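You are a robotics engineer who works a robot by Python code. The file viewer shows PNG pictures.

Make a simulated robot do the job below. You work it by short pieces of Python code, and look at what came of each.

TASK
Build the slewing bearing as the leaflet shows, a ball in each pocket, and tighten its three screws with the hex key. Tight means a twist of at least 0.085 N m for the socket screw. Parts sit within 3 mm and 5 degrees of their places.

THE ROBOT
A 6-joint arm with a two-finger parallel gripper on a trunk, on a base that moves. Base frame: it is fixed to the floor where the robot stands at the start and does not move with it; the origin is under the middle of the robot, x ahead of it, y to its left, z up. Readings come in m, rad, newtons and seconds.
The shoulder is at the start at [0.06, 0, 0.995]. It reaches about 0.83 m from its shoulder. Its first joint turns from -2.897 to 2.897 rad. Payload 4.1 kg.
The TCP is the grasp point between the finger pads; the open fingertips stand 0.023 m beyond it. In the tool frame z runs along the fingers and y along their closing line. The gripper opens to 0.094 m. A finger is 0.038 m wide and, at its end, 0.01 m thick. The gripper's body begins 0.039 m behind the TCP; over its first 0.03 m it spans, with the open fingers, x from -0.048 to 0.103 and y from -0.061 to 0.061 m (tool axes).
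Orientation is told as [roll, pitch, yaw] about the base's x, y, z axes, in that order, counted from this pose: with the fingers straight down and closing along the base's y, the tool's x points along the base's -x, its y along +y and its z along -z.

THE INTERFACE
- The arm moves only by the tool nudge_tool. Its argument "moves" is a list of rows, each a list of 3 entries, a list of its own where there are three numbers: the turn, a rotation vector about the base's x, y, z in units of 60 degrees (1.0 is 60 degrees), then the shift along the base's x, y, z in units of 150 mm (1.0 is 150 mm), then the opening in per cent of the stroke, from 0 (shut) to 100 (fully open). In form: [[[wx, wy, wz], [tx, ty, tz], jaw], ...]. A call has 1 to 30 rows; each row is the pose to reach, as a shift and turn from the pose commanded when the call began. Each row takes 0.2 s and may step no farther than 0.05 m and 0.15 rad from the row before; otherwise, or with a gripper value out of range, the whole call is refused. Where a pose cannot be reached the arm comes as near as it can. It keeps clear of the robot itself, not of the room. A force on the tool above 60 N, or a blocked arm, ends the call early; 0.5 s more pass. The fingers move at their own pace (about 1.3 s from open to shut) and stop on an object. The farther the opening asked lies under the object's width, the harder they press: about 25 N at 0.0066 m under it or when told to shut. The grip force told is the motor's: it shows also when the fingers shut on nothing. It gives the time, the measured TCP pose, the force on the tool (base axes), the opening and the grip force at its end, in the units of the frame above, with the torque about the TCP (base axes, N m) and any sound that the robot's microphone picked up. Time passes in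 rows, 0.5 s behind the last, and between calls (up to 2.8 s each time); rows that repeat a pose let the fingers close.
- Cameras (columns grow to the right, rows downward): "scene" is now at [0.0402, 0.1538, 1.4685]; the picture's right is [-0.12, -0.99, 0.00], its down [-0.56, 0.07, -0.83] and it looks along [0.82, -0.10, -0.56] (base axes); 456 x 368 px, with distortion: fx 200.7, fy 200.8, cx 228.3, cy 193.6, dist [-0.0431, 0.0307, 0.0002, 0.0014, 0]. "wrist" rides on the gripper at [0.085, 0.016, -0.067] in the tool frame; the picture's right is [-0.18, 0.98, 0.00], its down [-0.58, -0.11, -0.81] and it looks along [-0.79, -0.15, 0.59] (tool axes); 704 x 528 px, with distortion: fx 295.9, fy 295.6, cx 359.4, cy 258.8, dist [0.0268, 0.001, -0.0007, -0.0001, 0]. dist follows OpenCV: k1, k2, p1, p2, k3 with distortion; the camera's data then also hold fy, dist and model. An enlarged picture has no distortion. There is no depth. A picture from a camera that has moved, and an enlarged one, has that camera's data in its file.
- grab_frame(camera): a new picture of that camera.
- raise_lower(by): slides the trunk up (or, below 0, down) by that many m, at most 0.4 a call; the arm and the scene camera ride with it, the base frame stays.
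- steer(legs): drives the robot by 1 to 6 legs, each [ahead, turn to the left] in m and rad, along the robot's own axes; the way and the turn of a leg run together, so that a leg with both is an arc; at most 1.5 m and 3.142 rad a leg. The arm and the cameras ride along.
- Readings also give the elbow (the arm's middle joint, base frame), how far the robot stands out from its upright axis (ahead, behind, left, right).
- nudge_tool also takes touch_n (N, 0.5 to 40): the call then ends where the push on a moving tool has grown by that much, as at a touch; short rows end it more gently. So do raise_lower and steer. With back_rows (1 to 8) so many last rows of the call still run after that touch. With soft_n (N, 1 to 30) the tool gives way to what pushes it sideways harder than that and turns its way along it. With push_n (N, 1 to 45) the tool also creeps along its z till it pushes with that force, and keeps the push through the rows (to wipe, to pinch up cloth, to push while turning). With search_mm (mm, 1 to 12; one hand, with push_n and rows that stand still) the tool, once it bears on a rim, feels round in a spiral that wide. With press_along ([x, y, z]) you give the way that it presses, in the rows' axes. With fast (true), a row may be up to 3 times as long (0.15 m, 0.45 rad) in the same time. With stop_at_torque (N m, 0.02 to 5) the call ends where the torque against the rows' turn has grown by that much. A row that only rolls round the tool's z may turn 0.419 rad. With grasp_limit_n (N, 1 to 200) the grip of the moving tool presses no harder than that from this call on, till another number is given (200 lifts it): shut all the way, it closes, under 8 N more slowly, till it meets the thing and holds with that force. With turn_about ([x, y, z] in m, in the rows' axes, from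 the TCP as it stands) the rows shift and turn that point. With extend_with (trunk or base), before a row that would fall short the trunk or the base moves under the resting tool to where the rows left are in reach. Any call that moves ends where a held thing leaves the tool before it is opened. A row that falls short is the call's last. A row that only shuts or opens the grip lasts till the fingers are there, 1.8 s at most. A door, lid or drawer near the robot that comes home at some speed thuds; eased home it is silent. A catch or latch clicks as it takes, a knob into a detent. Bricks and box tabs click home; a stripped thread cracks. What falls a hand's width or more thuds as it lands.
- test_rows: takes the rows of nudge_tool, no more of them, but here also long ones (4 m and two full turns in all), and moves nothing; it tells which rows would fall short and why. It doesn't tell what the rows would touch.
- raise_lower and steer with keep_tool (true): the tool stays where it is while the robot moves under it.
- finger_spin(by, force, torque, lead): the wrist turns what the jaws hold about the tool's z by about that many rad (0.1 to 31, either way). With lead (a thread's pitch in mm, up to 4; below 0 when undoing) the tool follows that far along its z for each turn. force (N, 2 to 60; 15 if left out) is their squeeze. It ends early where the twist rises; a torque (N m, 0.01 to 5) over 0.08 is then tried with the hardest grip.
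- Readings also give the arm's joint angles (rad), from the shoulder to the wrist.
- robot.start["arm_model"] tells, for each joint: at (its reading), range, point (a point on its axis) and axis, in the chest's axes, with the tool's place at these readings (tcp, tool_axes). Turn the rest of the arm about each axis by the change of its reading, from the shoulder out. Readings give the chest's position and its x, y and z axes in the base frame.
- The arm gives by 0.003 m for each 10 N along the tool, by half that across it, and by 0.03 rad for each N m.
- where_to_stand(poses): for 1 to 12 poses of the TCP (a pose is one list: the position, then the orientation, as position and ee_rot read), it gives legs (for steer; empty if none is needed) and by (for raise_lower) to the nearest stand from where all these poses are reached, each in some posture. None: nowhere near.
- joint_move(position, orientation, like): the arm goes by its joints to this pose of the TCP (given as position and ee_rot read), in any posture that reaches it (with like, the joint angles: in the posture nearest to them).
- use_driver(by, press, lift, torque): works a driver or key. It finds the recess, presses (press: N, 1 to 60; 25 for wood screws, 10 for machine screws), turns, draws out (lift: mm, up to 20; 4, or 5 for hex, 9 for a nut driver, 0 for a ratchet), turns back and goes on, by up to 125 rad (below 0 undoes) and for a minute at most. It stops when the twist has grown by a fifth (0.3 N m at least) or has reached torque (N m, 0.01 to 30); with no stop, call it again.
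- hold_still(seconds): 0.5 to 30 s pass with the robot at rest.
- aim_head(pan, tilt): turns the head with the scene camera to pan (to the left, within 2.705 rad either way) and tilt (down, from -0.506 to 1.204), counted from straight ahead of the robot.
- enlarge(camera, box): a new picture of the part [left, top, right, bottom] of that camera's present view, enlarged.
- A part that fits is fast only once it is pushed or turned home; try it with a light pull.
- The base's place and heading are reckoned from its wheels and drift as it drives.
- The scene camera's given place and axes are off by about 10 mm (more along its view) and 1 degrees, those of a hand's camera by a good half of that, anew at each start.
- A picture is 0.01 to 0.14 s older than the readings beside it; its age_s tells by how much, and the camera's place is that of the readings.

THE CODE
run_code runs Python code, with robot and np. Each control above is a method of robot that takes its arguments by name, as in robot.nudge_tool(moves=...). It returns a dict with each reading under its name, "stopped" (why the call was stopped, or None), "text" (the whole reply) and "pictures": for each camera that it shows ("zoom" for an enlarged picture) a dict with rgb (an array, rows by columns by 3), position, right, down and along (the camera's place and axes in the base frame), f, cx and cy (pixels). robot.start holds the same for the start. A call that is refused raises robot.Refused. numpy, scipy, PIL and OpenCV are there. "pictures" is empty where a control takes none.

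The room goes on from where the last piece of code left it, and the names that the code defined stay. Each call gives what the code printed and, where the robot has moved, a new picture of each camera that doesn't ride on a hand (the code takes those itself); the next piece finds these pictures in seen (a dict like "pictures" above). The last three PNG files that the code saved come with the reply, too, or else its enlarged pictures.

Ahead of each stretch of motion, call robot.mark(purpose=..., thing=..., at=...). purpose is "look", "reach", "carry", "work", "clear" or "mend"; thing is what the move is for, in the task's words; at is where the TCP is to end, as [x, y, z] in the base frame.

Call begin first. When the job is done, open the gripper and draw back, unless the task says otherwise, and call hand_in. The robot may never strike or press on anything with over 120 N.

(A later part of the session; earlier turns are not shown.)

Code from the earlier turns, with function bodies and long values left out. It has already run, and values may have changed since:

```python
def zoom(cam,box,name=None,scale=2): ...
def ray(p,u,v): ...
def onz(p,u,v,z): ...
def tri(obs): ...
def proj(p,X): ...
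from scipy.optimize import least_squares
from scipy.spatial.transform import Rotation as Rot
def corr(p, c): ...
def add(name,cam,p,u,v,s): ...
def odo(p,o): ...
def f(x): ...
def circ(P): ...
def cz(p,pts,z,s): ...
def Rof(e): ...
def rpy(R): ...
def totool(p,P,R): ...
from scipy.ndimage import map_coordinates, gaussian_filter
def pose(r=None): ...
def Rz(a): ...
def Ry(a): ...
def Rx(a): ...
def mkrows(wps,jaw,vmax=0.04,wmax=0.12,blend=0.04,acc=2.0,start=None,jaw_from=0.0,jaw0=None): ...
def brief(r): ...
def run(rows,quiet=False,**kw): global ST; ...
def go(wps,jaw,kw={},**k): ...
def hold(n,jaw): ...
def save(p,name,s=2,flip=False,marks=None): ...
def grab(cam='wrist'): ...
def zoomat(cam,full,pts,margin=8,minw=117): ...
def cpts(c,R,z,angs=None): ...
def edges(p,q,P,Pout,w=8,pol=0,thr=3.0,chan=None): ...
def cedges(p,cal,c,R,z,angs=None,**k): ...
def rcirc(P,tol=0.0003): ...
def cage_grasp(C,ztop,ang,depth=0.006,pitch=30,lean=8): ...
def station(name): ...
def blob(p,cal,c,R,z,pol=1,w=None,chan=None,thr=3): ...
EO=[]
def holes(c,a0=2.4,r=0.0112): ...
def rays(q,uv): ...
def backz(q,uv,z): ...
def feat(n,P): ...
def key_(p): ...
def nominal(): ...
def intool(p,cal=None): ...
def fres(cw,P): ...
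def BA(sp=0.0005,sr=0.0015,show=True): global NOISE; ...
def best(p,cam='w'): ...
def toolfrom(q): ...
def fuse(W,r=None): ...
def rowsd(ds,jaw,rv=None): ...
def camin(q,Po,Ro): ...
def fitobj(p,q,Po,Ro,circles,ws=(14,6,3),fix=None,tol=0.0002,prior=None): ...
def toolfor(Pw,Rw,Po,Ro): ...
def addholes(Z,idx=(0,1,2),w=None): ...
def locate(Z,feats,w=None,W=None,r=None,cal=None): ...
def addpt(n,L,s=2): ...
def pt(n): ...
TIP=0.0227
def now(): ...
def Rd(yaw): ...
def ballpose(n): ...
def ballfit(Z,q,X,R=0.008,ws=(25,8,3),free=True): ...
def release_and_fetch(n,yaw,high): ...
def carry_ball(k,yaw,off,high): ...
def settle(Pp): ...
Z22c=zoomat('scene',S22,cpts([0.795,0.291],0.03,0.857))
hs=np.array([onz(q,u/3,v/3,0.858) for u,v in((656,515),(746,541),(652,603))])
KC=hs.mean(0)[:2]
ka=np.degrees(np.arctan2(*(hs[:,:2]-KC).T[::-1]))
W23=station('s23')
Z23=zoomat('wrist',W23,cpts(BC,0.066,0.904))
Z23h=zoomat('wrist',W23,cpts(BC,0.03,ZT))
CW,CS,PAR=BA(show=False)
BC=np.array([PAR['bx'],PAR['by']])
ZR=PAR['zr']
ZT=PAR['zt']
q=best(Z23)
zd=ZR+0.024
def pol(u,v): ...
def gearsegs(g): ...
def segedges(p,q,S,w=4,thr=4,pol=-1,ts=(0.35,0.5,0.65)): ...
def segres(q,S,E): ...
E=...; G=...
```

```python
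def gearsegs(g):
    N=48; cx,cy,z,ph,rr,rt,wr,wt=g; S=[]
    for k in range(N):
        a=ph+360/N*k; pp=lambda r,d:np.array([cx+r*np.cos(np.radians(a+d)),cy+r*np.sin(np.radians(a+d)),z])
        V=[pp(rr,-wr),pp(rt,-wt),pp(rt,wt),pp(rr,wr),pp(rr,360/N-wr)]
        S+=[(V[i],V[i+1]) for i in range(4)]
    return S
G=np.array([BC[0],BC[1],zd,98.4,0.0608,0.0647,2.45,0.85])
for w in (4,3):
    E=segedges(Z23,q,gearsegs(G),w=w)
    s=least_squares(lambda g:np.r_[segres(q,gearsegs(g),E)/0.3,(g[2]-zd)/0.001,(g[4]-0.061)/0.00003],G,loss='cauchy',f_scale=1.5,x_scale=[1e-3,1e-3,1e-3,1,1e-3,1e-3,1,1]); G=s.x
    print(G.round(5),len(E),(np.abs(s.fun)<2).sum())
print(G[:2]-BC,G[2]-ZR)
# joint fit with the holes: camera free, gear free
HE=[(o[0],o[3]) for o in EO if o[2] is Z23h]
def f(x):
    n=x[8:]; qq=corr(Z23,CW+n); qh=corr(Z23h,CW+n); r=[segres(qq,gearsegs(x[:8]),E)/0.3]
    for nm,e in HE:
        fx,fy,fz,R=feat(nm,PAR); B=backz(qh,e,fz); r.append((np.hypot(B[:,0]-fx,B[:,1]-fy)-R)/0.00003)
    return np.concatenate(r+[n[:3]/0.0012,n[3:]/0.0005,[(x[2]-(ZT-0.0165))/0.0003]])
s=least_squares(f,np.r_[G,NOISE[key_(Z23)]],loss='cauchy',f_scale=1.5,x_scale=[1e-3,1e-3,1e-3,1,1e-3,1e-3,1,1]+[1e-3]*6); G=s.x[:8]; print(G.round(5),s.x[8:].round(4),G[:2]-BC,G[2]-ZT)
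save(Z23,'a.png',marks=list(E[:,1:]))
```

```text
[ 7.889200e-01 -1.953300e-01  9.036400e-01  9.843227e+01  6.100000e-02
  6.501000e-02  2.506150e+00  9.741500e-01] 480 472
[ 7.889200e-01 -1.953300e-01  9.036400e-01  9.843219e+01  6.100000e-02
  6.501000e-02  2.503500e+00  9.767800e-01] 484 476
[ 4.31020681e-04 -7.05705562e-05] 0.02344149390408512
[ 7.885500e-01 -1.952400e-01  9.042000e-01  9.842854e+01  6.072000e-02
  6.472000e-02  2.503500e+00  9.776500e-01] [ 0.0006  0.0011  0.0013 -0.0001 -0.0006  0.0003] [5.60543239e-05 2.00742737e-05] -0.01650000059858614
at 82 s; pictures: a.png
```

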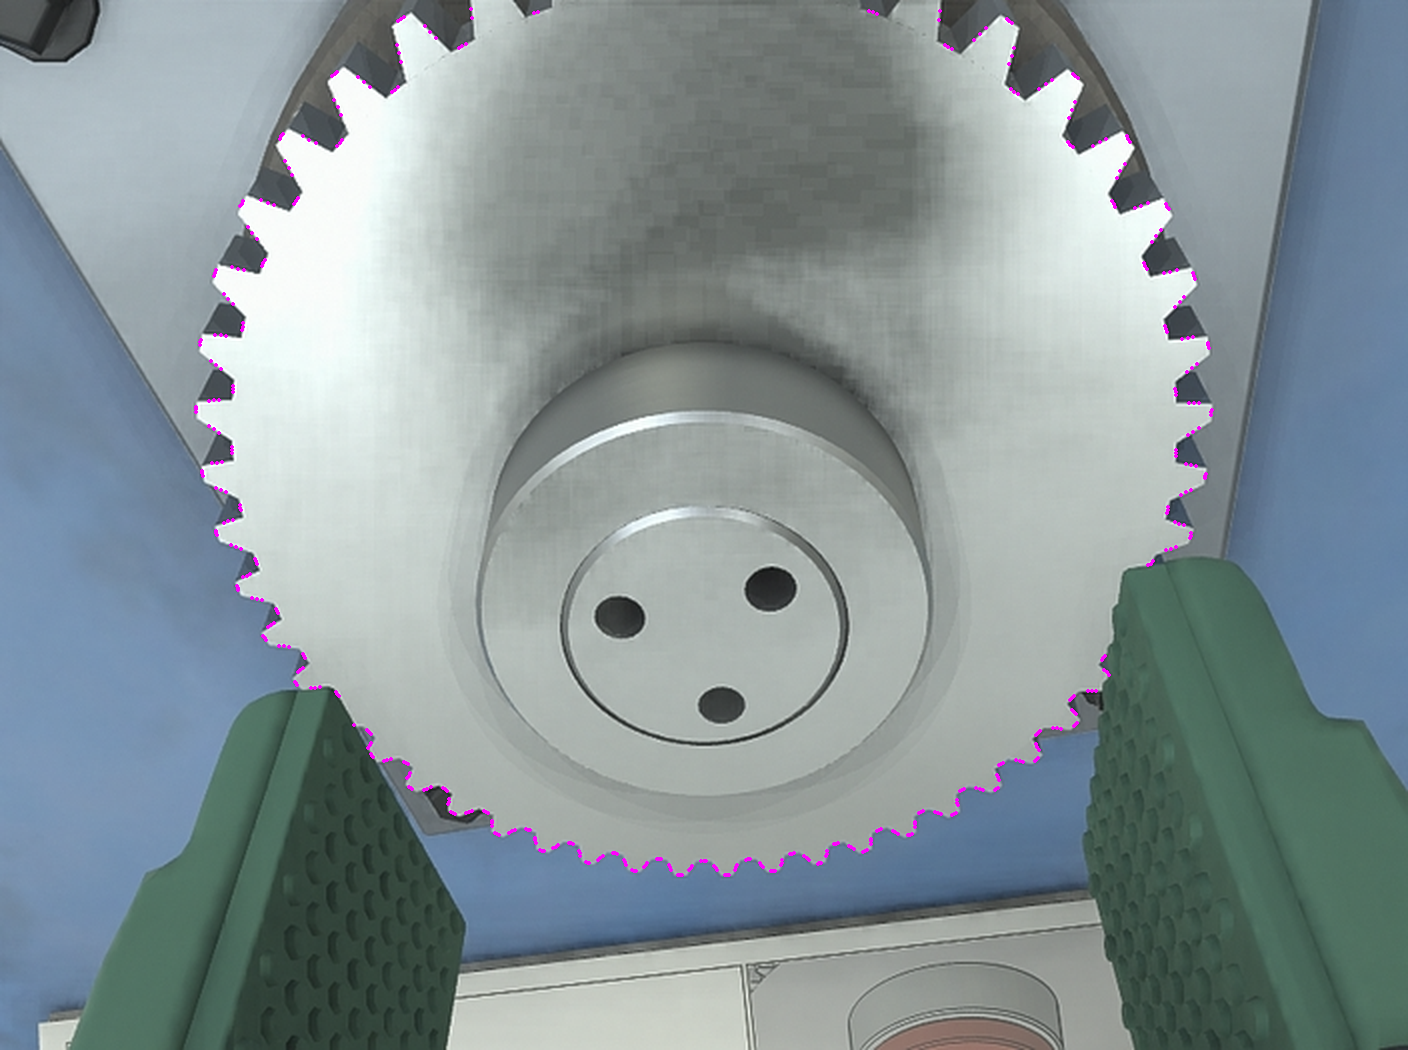

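```python
GS=gearsegs(G)
def locgear(Z,ws=(8,4,3),quiet=False):
    n=np.zeros(6)
    for w in ws:
        E=segedges(Z,corr(Z,CW+n),GS,w=w,thr=3)
        s=least_squares(lambda x:np.r_[segres(corr(Z,CW+x),GS,E)/0.3,x[:3]/0.0015,x[3:]/0.001],n,loss='cauchy',f_scale=max(1.5,w/2),x_scale=1e-3); n=s.x
    if not quiet: print('gear edges',len(E),'inliers',(np.abs(s.fun[:-6])<2).sum(),n.round(4))
    NOISE[key_(Z)]=n; return toolfrom(corr(Z,CW+n))
Pt,Rt=locgear(Z23); print(Pt,rpy(Rt))
Pg=np.r_[KC,0.850+0.0025+TIP]; Rg=Rd(27.9); Ppre=Pg+[-0.008,-0.006,0.035]
robot.mark(purpose='reach',thing='red cap',at=list(Pg))
run(mkrows([([0.785,0.20,0.965],Rd(24)),(Ppre,Rg)],0.070,blend=0.06,start=(Pt,Rt)))
W24=station('s24'); Z24=zoomat('wrist',W24,cpts(KC,0.03,0.858))
CAP=[(0.011*np.cos(a),0.011*np.sin(a),0,0.0033,1) for a in np.radians([0,120,240])]
q=corr(Z24,CW); 
for c in cpts(KC,0.011,0,27.9+np.array([0,120,240])):
    b=blob(Z24,CW,c[:2],0.0033,0.858,chan=[1,0,0]); print(b[0].round(5),round(b[1],5),len(b[2]))
save(Z24,'a.png')
```

```text
gear edges 484 inliers 474 [ 0.0006  0.0012  0.0014 -0.0001 -0.0006  0.0003]
[ 0.78107264 -0.19034056  0.97596383] [ 2.70388029e-03 -7.19239422e-04  3.88981426e-05]
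{'stopped': None, 'time_s': 85.4, 'position': [0.7866, 0.2856, 0.9112], 'ee_rot': [-0.005, 0.004, 0.483], 'wrist_force': [0.2, 0.0, -0.8], 'ft_torque': [0.01, -0.01, 0.0], 'opening': 0.0695, 'gripper_force': 0.1, 'joint angles': [-0.817, 0.595, 0.0, 1.529, -0.002, 1.023, 0.367]}
  | ["joints allow a turn about the tool's z of: [2.618, -3.316]"]
s24 cam in tool [ 0.0838  0.0144 -0.0652] [-0.7922 -0.1479  0.5922] [-0.1848  0.9828 -0.0019] chest [0.3898, -0.0999, 0.9953]
[0.80615 0.29562] 0.00335 36
[0.78719 0.29633] 0.00335 36
[0.79607 0.27956] 0.00335 36
at 85 s; pictures: scene, a.png
```

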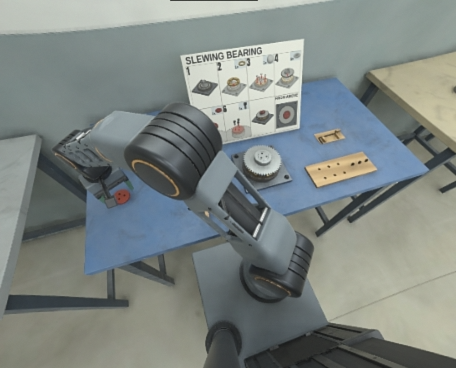

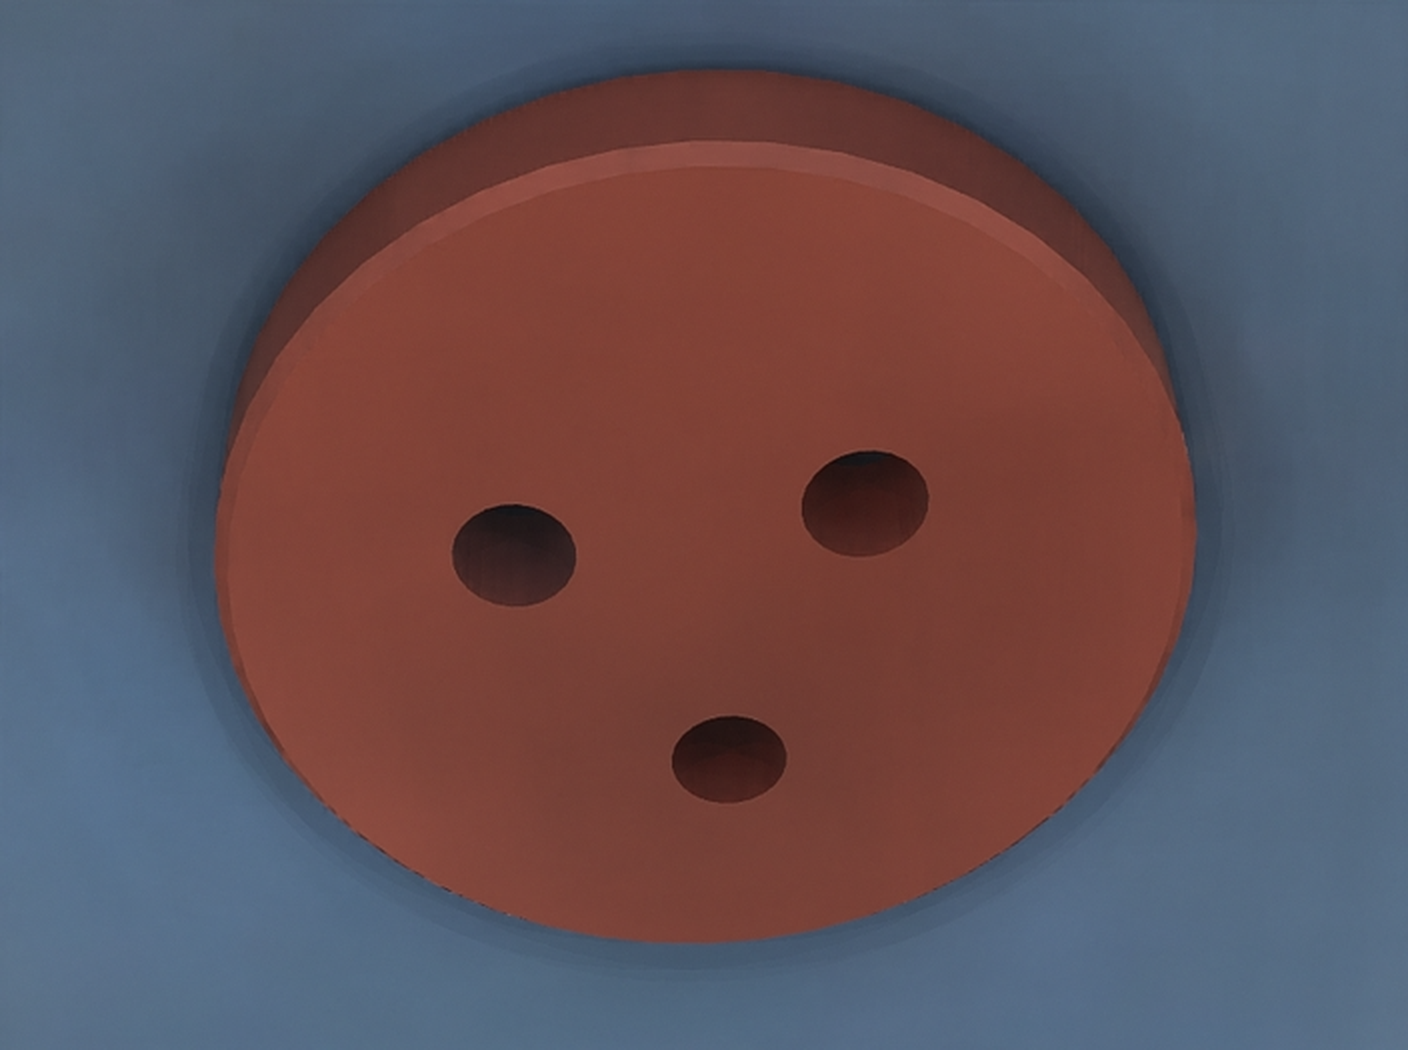

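```python
Pt,Rt=fuse(W24)
CAP=[(0.011*np.cos(a),0.011*np.sin(a),0,0.00335,1) for a in np.radians([0,120,240])]
Pm,Rm,mk=fitobj(Z24,intool(Z24),Rt.T@(np.array([0.7965,0.2905,0.858])-Pt),Rt.T@Rz(27.9),CAP,ws=(25,8,3),prior=[.01,.01,.01,.002,.002,.1])
Pw=Pt+Rt@Pm; Rw=Rt@Rm; print(Pw,Rot.from_matrix(Rw).as_euler('xyz',degrees=True))
qo=camin(intool(Z24),Pm,Rm)
print('flat',cz(qo,[(725,167),(695,942),(231,570),(1181,520),(440,240),(1000,232)],0,2))
for t in (0.0008,0.001): print('chamfer',t,cz(qo,[(725,141),(216,570),(1196,520),(440,213),(1000,205)],-t,2))
for t in (0.007,0.008): print('bottom',t,cz(qo,[(725,69),(440,145),(1000,135),(290,280),(1130,262)],-t,2))
```

```text
fit: n 108 inliers 108 median mm 0.014
[0.79597928 0.29099448 0.85847505] [-0.07741861  0.05811308 27.87091785]
flat (array([-0.    ,  0.0002]), np.float64(0.0261), 0.00013)
chamfer 0.0008 (array([-0.0001,  0.0002]), np.float64(0.0269), 0.00012)
chamfer 0.001 (array([0.0001, 0.0002]), np.float64(0.027), 0.00012)
bottom 0.007 (array([0.0003, 0.0004]), np.float64(0.0274), 0.00011)
bottom 0.008 (array([0.0011, 0.0003]), np.float64(0.0276), 0.00011)
at 85 s; pictures: none, as the robot has not moved
```

```python
ang=Rot.from_matrix(Rw).as_euler('xyz',degrees=True)[2]
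Pg=Pw+[0,0,0.0174]; Rg=Rd(ang)
robot.mark(purpose='reach',thing='red cap',at=list(Pg))
run(mkrows([(Pg+[0,0,0.015],Rg),(Pg,Rg)],0.064,vmax=0.025,blend=0.008,start=(Pt,Rt)))
Z=zoom('wrist',[275,155,465,298]); Pt,Rt=now()
Pm,Rm,mk=fitobj(Z,intool(Z),np.array([0,0,0.0174]),Rt.T@Rz(ang),CAP,ws=(18,8,3),prior=[.01,.01,.01,.002,.002,.1]); print('cap in tool',Pm)
assert abs(Pm[1])<0.002 and 0.0162<Pm[2]<0.0188
run(rowsd([Rt@np.array([0,Pm[1],0])]*2,0.0))
Z25=zoom('wrist',[275,155,465,298]); Pt,Rt=now()
Pm,Rm,mk=fitobj(Z25,intool(Z25),Pm*[1,0,1],Rm,CAP,ws=(12,6,3),prior=[.01,.01,.01,.003,.003,.1]); print('cap in tool',Pm)
Pp,Rp=toolfor(np.r_[BC,ZT+0.008+0.004],Rz(PAR['ha']),Pm,Rm)
robot.mark(purpose='carry',thing='red cap',at=list(Pp-[0,0,0.004]))
run(mkrows([(Pt+[0,-0.003,0.075],Rt),(Pp+[0,0.0,0.022],Rp),(Pp,Rp)],0.0,blend=0.035,start=(Pt,Rt)))
W26=station('s26'); Z26=zoomat('wrist',W26,cpts(BC,0.066,G[2])); Z26c=zoom('wrist',[275,155,465,298]); save(Z26,'a.png')
def capstate(Zg,Zc):
    global Pm,Rm
    Pt,Rt=locgear(Zg)
    Pm,Rm,mk=fitobj(Zc,intool(Zc),Pm,Rm,CAP,ws=(8,3),prior=[.003,.003,.0003,.003,.003,.1])
    e=Pt+Rt@Pm-np.r_[BC,ZT+0.008]; a=Rot.from_matrix(Rt@Rm).as_euler('xyz',degrees=True)-[0,0,PAR['ha']]
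    print('cap in tool',Pm.round(5),'error mm',(e*1000).round(2),'deg',a.round(2)); return e,a
e,a=capstate(Z26,Z26c)
```

```text
{'stopped': None, 'time_s': 86.8, 'position': [0.7969, 0.2902, 0.8752], 'ee_rot': [0.002, -0.002, 0.484], 'wrist_force': [-0.3, -0.3, 0.0], 'ft_torque': [0.02, 0.0, -0.01], 'opening': 0.0632, 'gripper_force': 0.1, 'joint angles': [-0.808, 0.674, 0.0, 1.51, 0.003, 0.955, 0.356]}
  | ["joints allow a turn about the tool's z of: [2.618, -3.316]"]
fit: n 108 inliers 108 median mm 0.016
cap in tool [0.00044009 0.00070931 0.01711412]
{'stopped': None, 'time_s': 88.2, 'position': [0.795, 0.2905, 0.876], 'ee_rot': [0.003, 0.0, 0.489], 'wrist_force': [0.7, -0.2, 0.5], 'ft_torque': [0.02, 0.0, -0.02], 'opening': 0.0528, 'gripper_force': 25.3, 'joint angles': [-0.812, 0.675, 0.0, 1.508, 0.002, 0.955, 0.354]}
  | ["joints allow a turn about the tool's z of: [2.618, -3.316]"]
fit: n 108 inliers 108 median mm 0.016
cap in tool [ 3.86334650e-04 -3.07188385e-06  1.70518637e-02]
{'stopped': None, 'time_s': 92.0, 'position': [0.787, -0.1957, 0.9502], 'ee_rot': [0.0, -0.002, 0.046], 'wrist_force': [0.3, -0.8, -1.8], 'ft_torque': [0.0, -0.01, 0.02], 'opening': 0.0528, 'gripper_force': 24.2, 'joint angles': [0.316, 0.086, 0.0, 2.14, 0.003, 0.915, -0.33]}
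  | ["joints allow a turn about the tool's z of: [3.316, -2.618]"]
s26 cam in tool [ 0.0832  0.0147 -0.0655] [-0.7933 -0.1475  0.5907] [-0.1856  0.9826 -0.0038] chest [0.3898, -0.0999, 0.9953]
gear edges 332 inliers 327 [ 0.0004  0.0003 -0.0013  0.0006  0.0008 -0.0005]
fit: n 108 inliers 108 median mm 0.017
cap in tool [ 3.200e-04 -1.000e-05  1.708e-02] error mm [ 0.17 -0.71  4.08] deg [-0.06 -0.03  0.13]
at 92 s; pictures: scene, a.png
```

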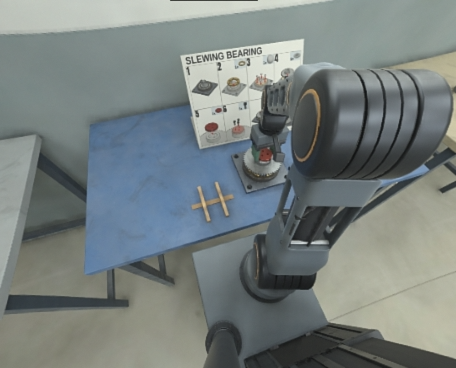

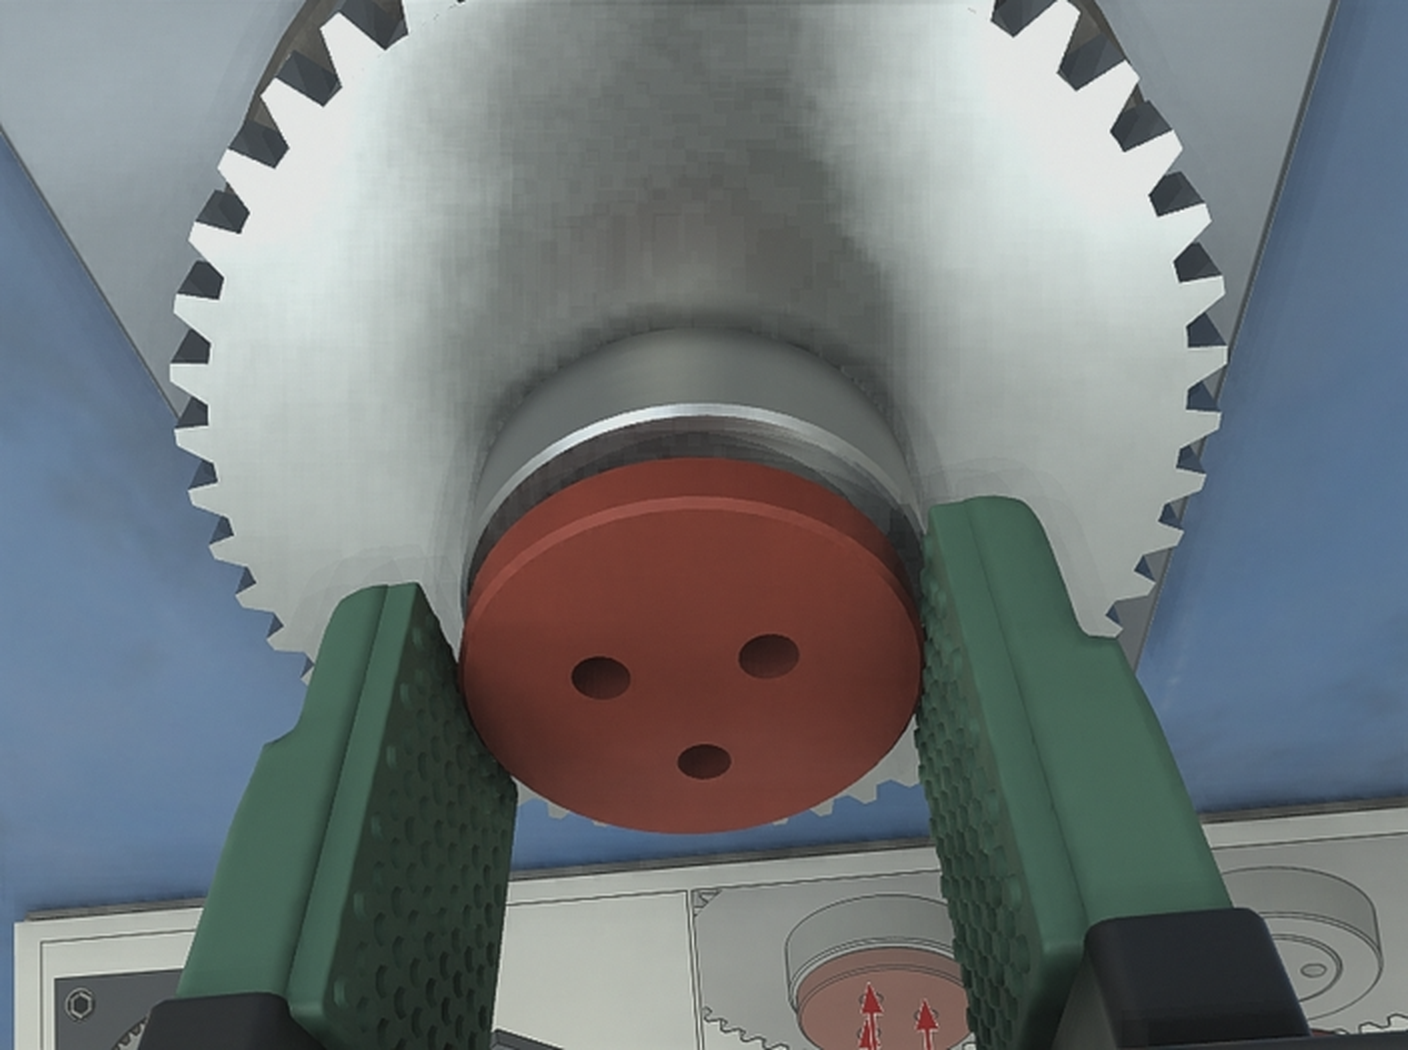

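```python
d=np.array([-e[0],-e[1],0])
run(rowsd([d+[0,0,-0.002],d+[0,0,-0.0033]],0.0))
W27=station('s27'); Z27=zoomat('wrist',W27,cpts(BC,0.066,G[2])); Z27c=zoom('wrist',[275,155,465,298]); save(Z27,'a.png')
e,a=capstate(Z27,Z27c)
```

```text
{'stopped': None, 'time_s': 92.7, 'position': [0.7898, -0.194, 0.9461], 'ee_rot': [0.0, -0.001, 0.046], 'wrist_force': [0.1, -0.8, -1.1], 'ft_torque': [0.01, -0.01, 0.02], 'opening': 0.0528, 'gripper_force': 25.0, 'joint angles': [0.311, 0.091, 0.0, 2.143, 0.003, 0.906, -0.326]}
  | ["joints allow a turn about the tool's z of: [3.316, -2.618]"]
s27 cam in tool [ 0.0848  0.0151 -0.0667] [-0.794  -0.1469  0.5898] [-0.1838  0.983  -0.0025] chest [0.3899, -0.0999, 0.9953]
gear edges 372 inliers 366 [ 0.001   0.      0.0009  0.0001  0.0004 -0.0006]
fit: n 108 inliers 108 median mm 0.017
cap in tool [ 3.300e-04 -1.000e-05  1.707e-02] error mm [0.98 0.88 0.94] deg [-0.04  0.01  0.14]
at 93 s; pictures: scene, a.png
```

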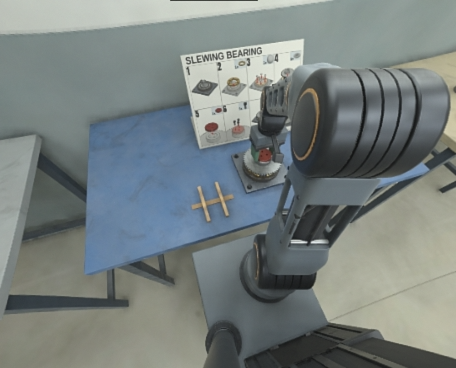

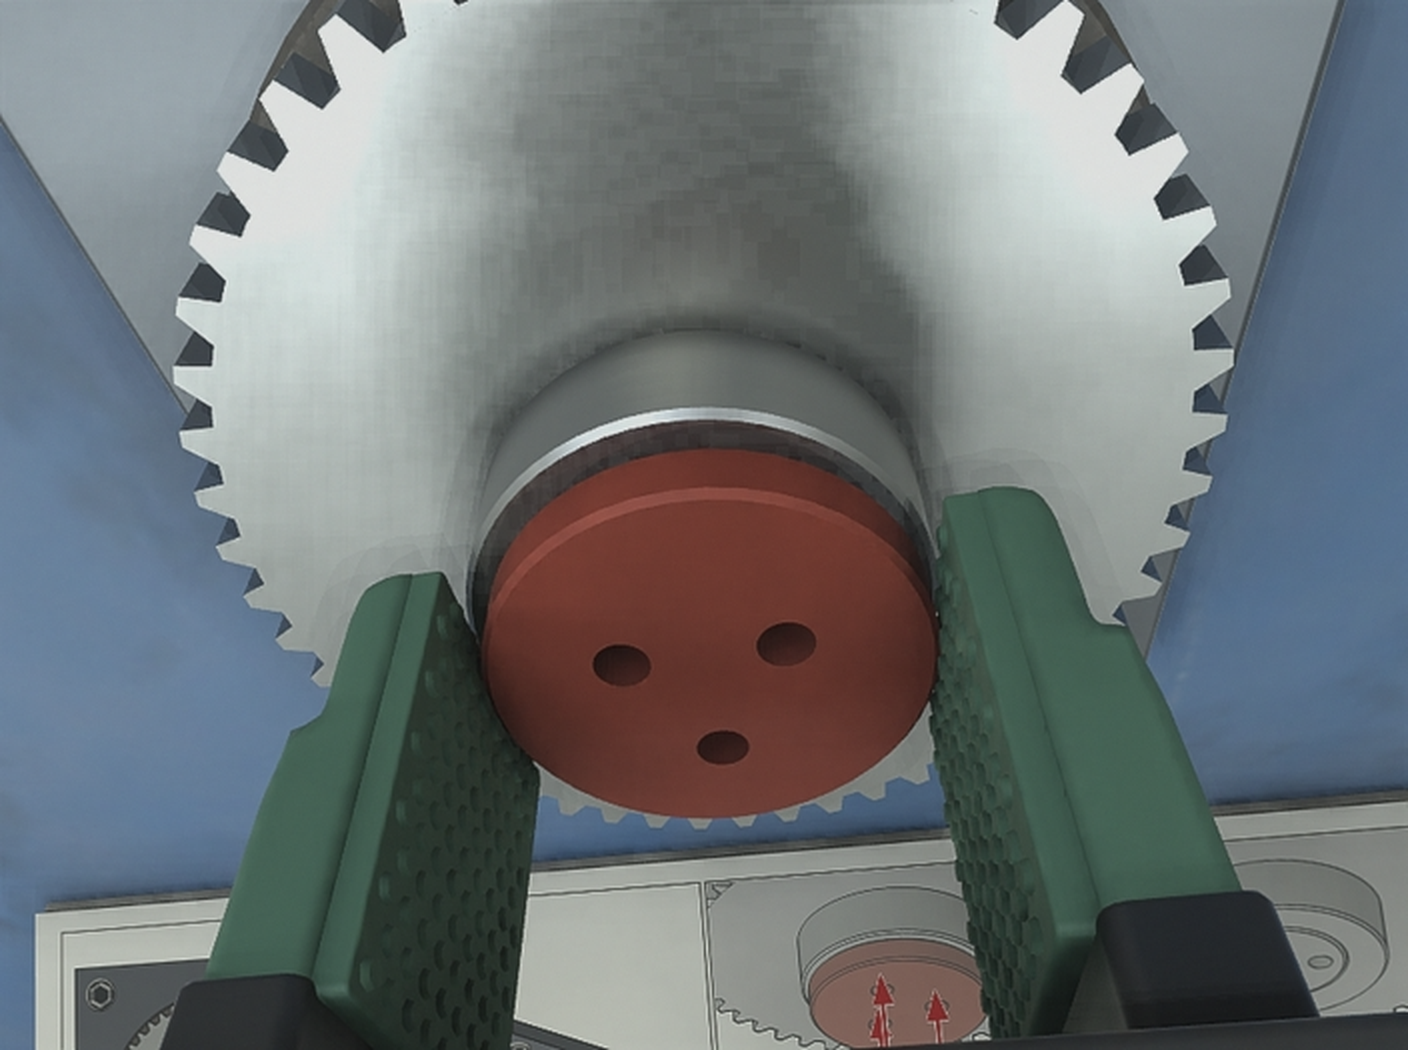

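```python
for i in range(2):
    W=grab(); Zg=zoomat('wrist',W,cpts(BC,0.066,G[2])); Zc=zoom('wrist',[275,155,465,298]); print(W['position'],Zg['position'],Zg['age_s'])
    e,a=capstate(Zg,Zc)
print(W27['position'],Z27['position'],W26['position'],Z26['position'])
```

```text
[ 0.7043 -0.1828  1.0127] [ 0.7043 -0.1828  1.0127] 0.03
gear edges 374 inliers 368 [ 0.001   0.      0.0009  0.0001  0.0004 -0.0006]
fit: n 108 inliers 108 median mm 0.016
cap in tool [ 3.300e-04 -1.000e-05  1.708e-02] error mm [0.98 0.88 0.94] deg [-0.05  0.    0.14]
[ 0.7043 -0.1828  1.0127] [ 0.7043 -0.1828  1.0127] 0.03
gear edges 372 inliers 366 [ 0.001   0.      0.0009  0.0001  0.0004 -0.0006]
fit: n 108 inliers 108 median mm 0.018
cap in tool [ 3.300e-04 -1.000e-05  1.707e-02] error mm [0.97 0.88 0.94] deg [-0.04  0.01  0.14]
[ 0.7043 -0.1828  1.0127] [ 0.7043 -0.1828  1.0127] [ 0.7031 -0.1848  1.0155] [ 0.7031 -0.1848  1.0155]
at 93 s; pictures: 221_zoom.png, 223_zoom.png, 224_zoom.png
```

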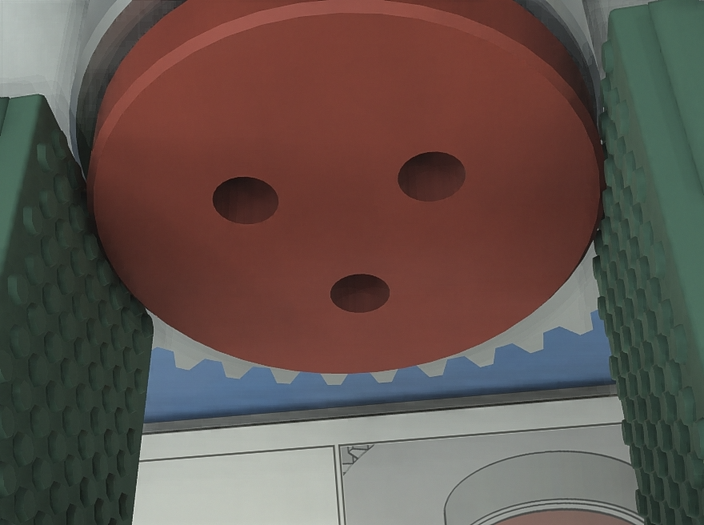

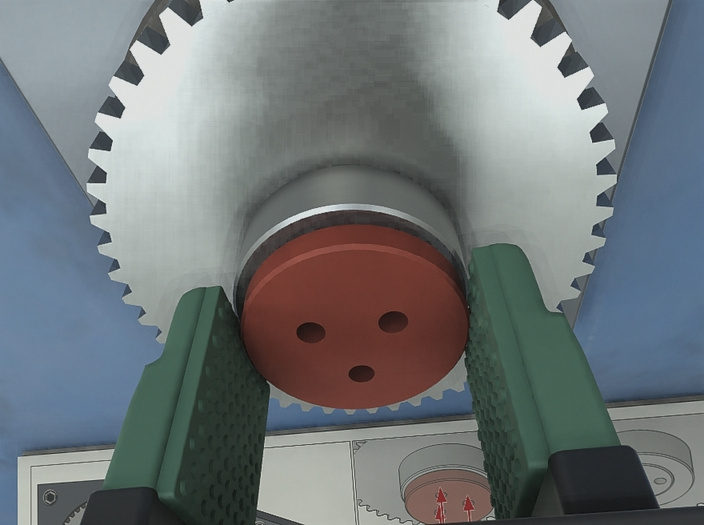

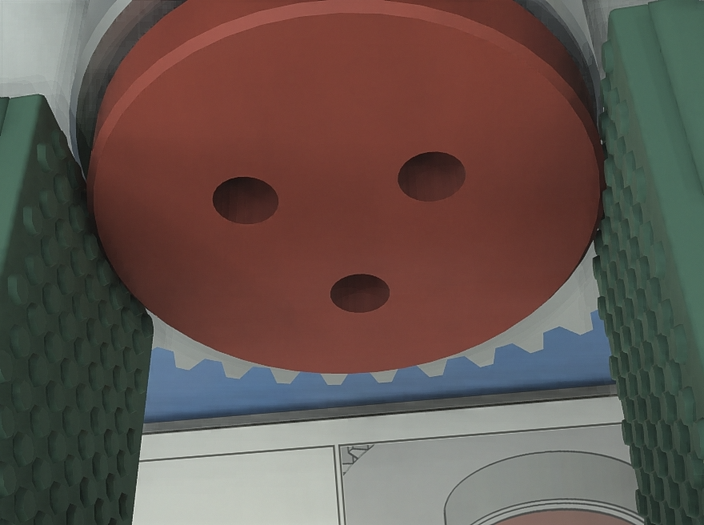

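```python
def capmeasure():
    W=grab(); Zg=zoomat('wrist',W,cpts(BC,0.066,G[2])); Zc=zoom('wrist',[275,155,465,298]); save(Zg,'a.png',1); return capstate(Zg,Zc)
d=np.array([-e[0],-e[1],-0.0003])
run(rowsd([d],0.0))
e,a=capmeasure()
```

```text
{'stopped': None, 'time_s': 93.1, 'position': [0.789, -0.1953, 0.9467], 'ee_rot': [0.0, -0.001, 0.046], 'wrist_force': [0.2, -0.2, -1.5], 'ft_torque': [0.01, 0.03, 0.01], 'opening': 0.0528, 'gripper_force': 24.8, 'joint angles': [0.314, 0.091, 0.0, 2.147, 0.003, 0.902, -0.33]}
  | ["joints allow a turn about the tool's z of: [3.316, -2.618]"]
gear edges 390 inliers 380 [ 0.     -0.0005  0.001   0.001   0.0004 -0.0003]
fit: n 108 inliers 108 median mm 0.017
cap in tool [ 3.300e-04 -1.000e-05  1.708e-02] error mm [-0.22  0.02  0.16] deg [-0.04 -0.    0.11]
at 93 s; pictures: scene, a.png
```

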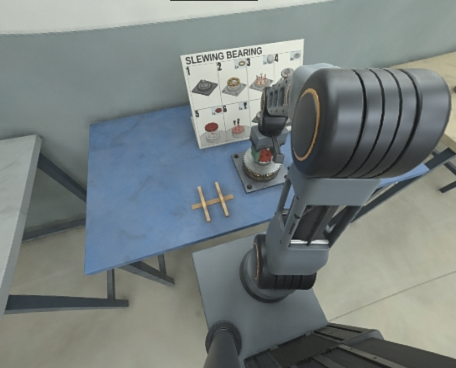

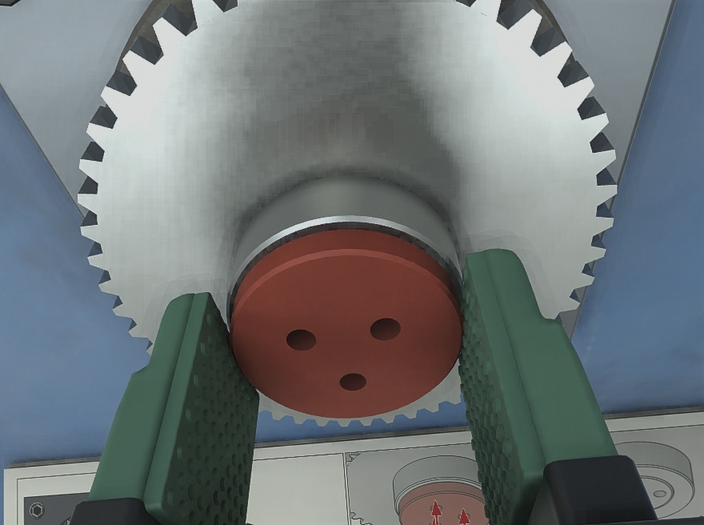

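```python
robot.mark(purpose='clear',thing='red cap',at=[0.785,-0.205,0.99])
run(hold(1,0.064),quiet=True)
run(rowsd([[0,0,0.005],[0,0,0.018],[0.002,-0.002,0.034],[0.004,-0.006,0.045]],0.064))
W28=station('s28'); Z28=zoomat('wrist',W28,cpts(BC,0.066,G[2])); Z28c=zoomat('wrist',W28,cpts(BC,0.016,ZT+0.008))
Pt,Rt=locgear(Z28)
Pw,Rw,mk=fitobj(Z28c,best(Z28c),np.r_[BC,ZT+0.008],Rz(PAR['ha']),CAP,ws=(10,3),prior=[.003,.003,.0003,.0005,.0005,.1])
print('cap error mm',((Pw-np.r_[BC,ZT+0.008])*1000).round(2),Rot.from_matrix(Rw).as_euler('xyz',degrees=True)-[0,0,PAR['ha']])
p2=dict(Z28c); p2['rgb']=(255*(Z28c['rgb']/255.)**0.55).astype(np.uint8); save(p2,'a.png')
```

```text
{'stopped': None, 'time_s': 95.1, 'position': [0.7915, -0.2016, 0.9924], 'ee_rot': [0.002, -0.001, 0.046], 'wrist_force': [0.0, 0.3, -0.3], 'ft_torque': [0.01, -0.03, -0.02], 'opening': 0.064, 'gripper_force': 0.1, 'joint angles': [0.33, 0.035, 0.0, 2.061, 0.003, 1.044, -0.344]}
  | ["joints allow a turn about the tool's z of: [3.316, -2.618]"]
s28 cam in tool [ 0.0841  0.0154 -0.065 ] [-0.7931 -0.149   0.5908] [-0.186   0.9826 -0.0017] chest [0.3899, -0.0999, 0.9953]
gear edges 400 inliers 399 [ 0.0001  0.0015 -0.0002  0.0001  0.0001 -0.0003]
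fit: n 108 inliers 108 median mm 0.02
cap error mm [-0.47 -0.93 -0.16] [0.00113407 0.00206614 0.09151402]
at 95 s; pictures: scene, a.png
```

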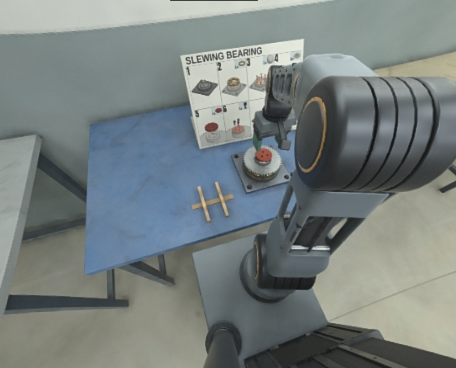

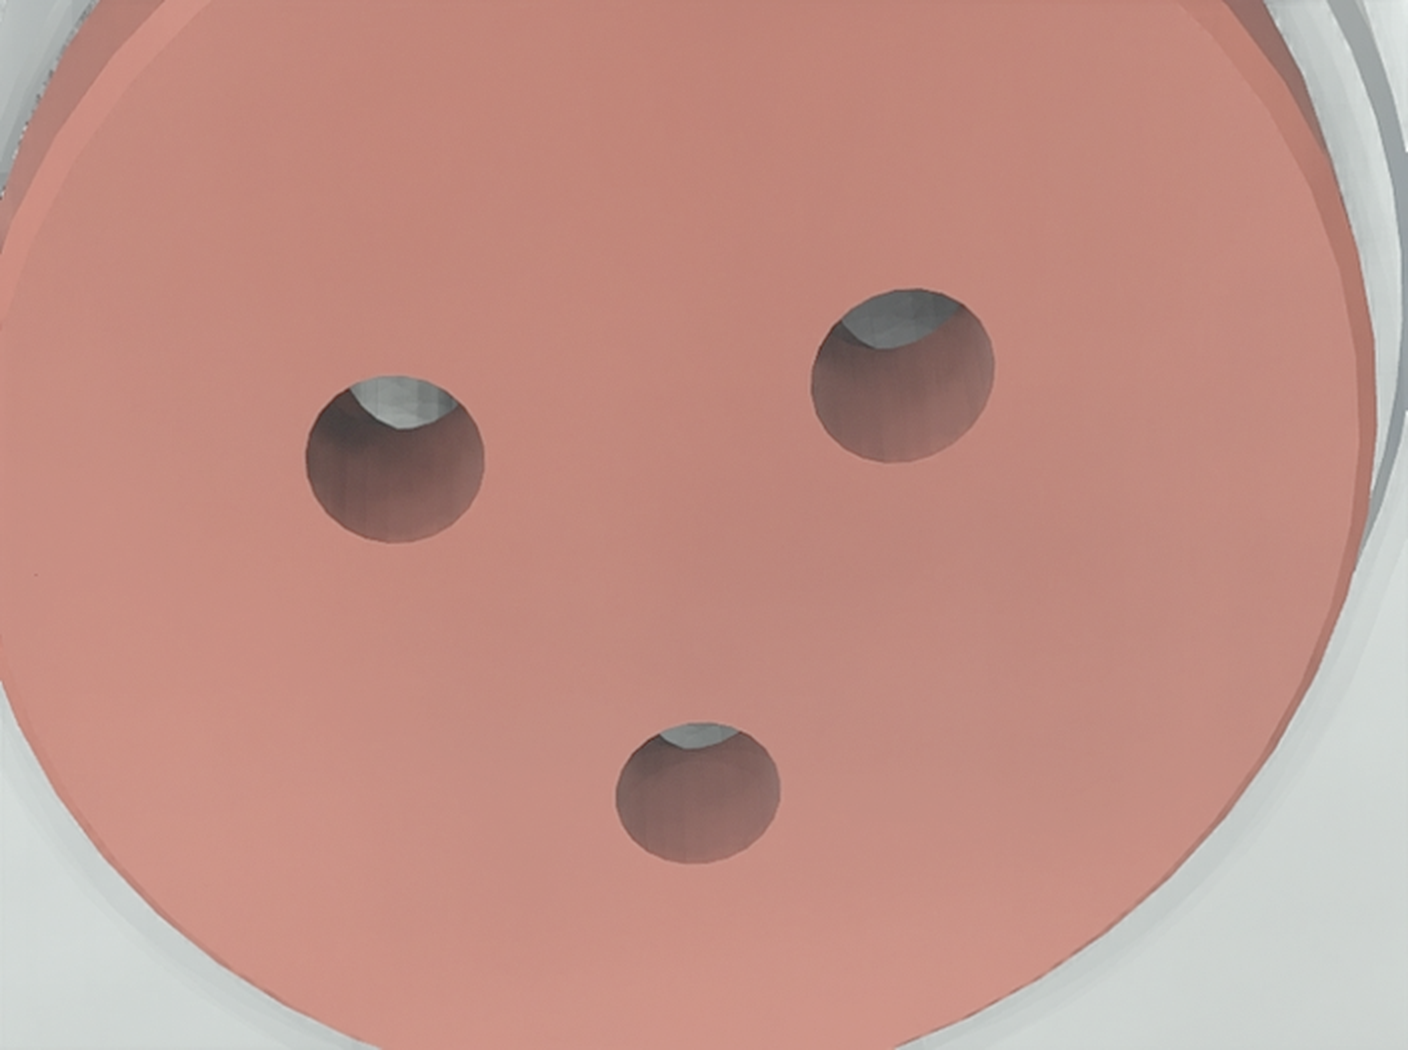

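```python
CAPW=(Pw.copy(),Rw.copy())
TP,TR=nominal()
OFF=0.010
def screwpose(n): return np.r_[pt(n)[:2],pt(n)[2]-0.0048+TIP]-Rd(2.3)@np.array([OFF,0,0])
for n in('s1','s2','s3'): print(n,pt(n).round(4))
Pg=screwpose('s1')
robot.mark(purpose='reach',thing='first screw',at=list(Pg))
run(mkrows([(Pg+[0.005,0.03,0.07],Rd(2.3)),(Pg+[0,0,0.03],Rd(2.3)),(Pg,Rd(2.3))],0.018,blend=0.03,start=(Pt,Rt)))
W29=station('s29'); Z29=zoom('wrist',[305,135,425,225]); Z29b=zoom('wrist',[100,100,420,340]); save(Z29,'a.png'); save(Z29b,'b.png'); print(Pg,fuse(W29)[0])
```

```text
s1 [ 0.7113 -0.5236  0.8697]
s2 [ 0.7125 -0.5534  0.8699]
s3 [ 0.7137 -0.5835  0.8699]
{'stopped': None, 'time_s': 97.8, 'position': [0.7221, -0.5233, 0.8879], 'ee_rot': [0.007, -0.003, 0.039], 'wrist_force': [-0.8, -0.7, 0.3], 'ft_torque': [0.03, 0.03, 0.01], 'opening': 0.0179, 'gripper_force': 0.2, 'joint angles': [1.038, 0.613, 0.0, 1.573, 0.007, 0.96, -1.047]}
  | ["joints allow a turn about the tool's z of: [4.014, -1.92]"]
s29 cam in tool [ 0.0846  0.0157 -0.0668] [-0.7926 -0.1512  0.5907] [-0.1863  0.9825  0.0018] chest [0.3898, -0.1, 0.9953]
[ 0.72133086 -0.52317636  0.88763679] [ 0.72217703 -0.52347694  0.88804109]
at 98 s; pictures: scene, a.png, b.png
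```

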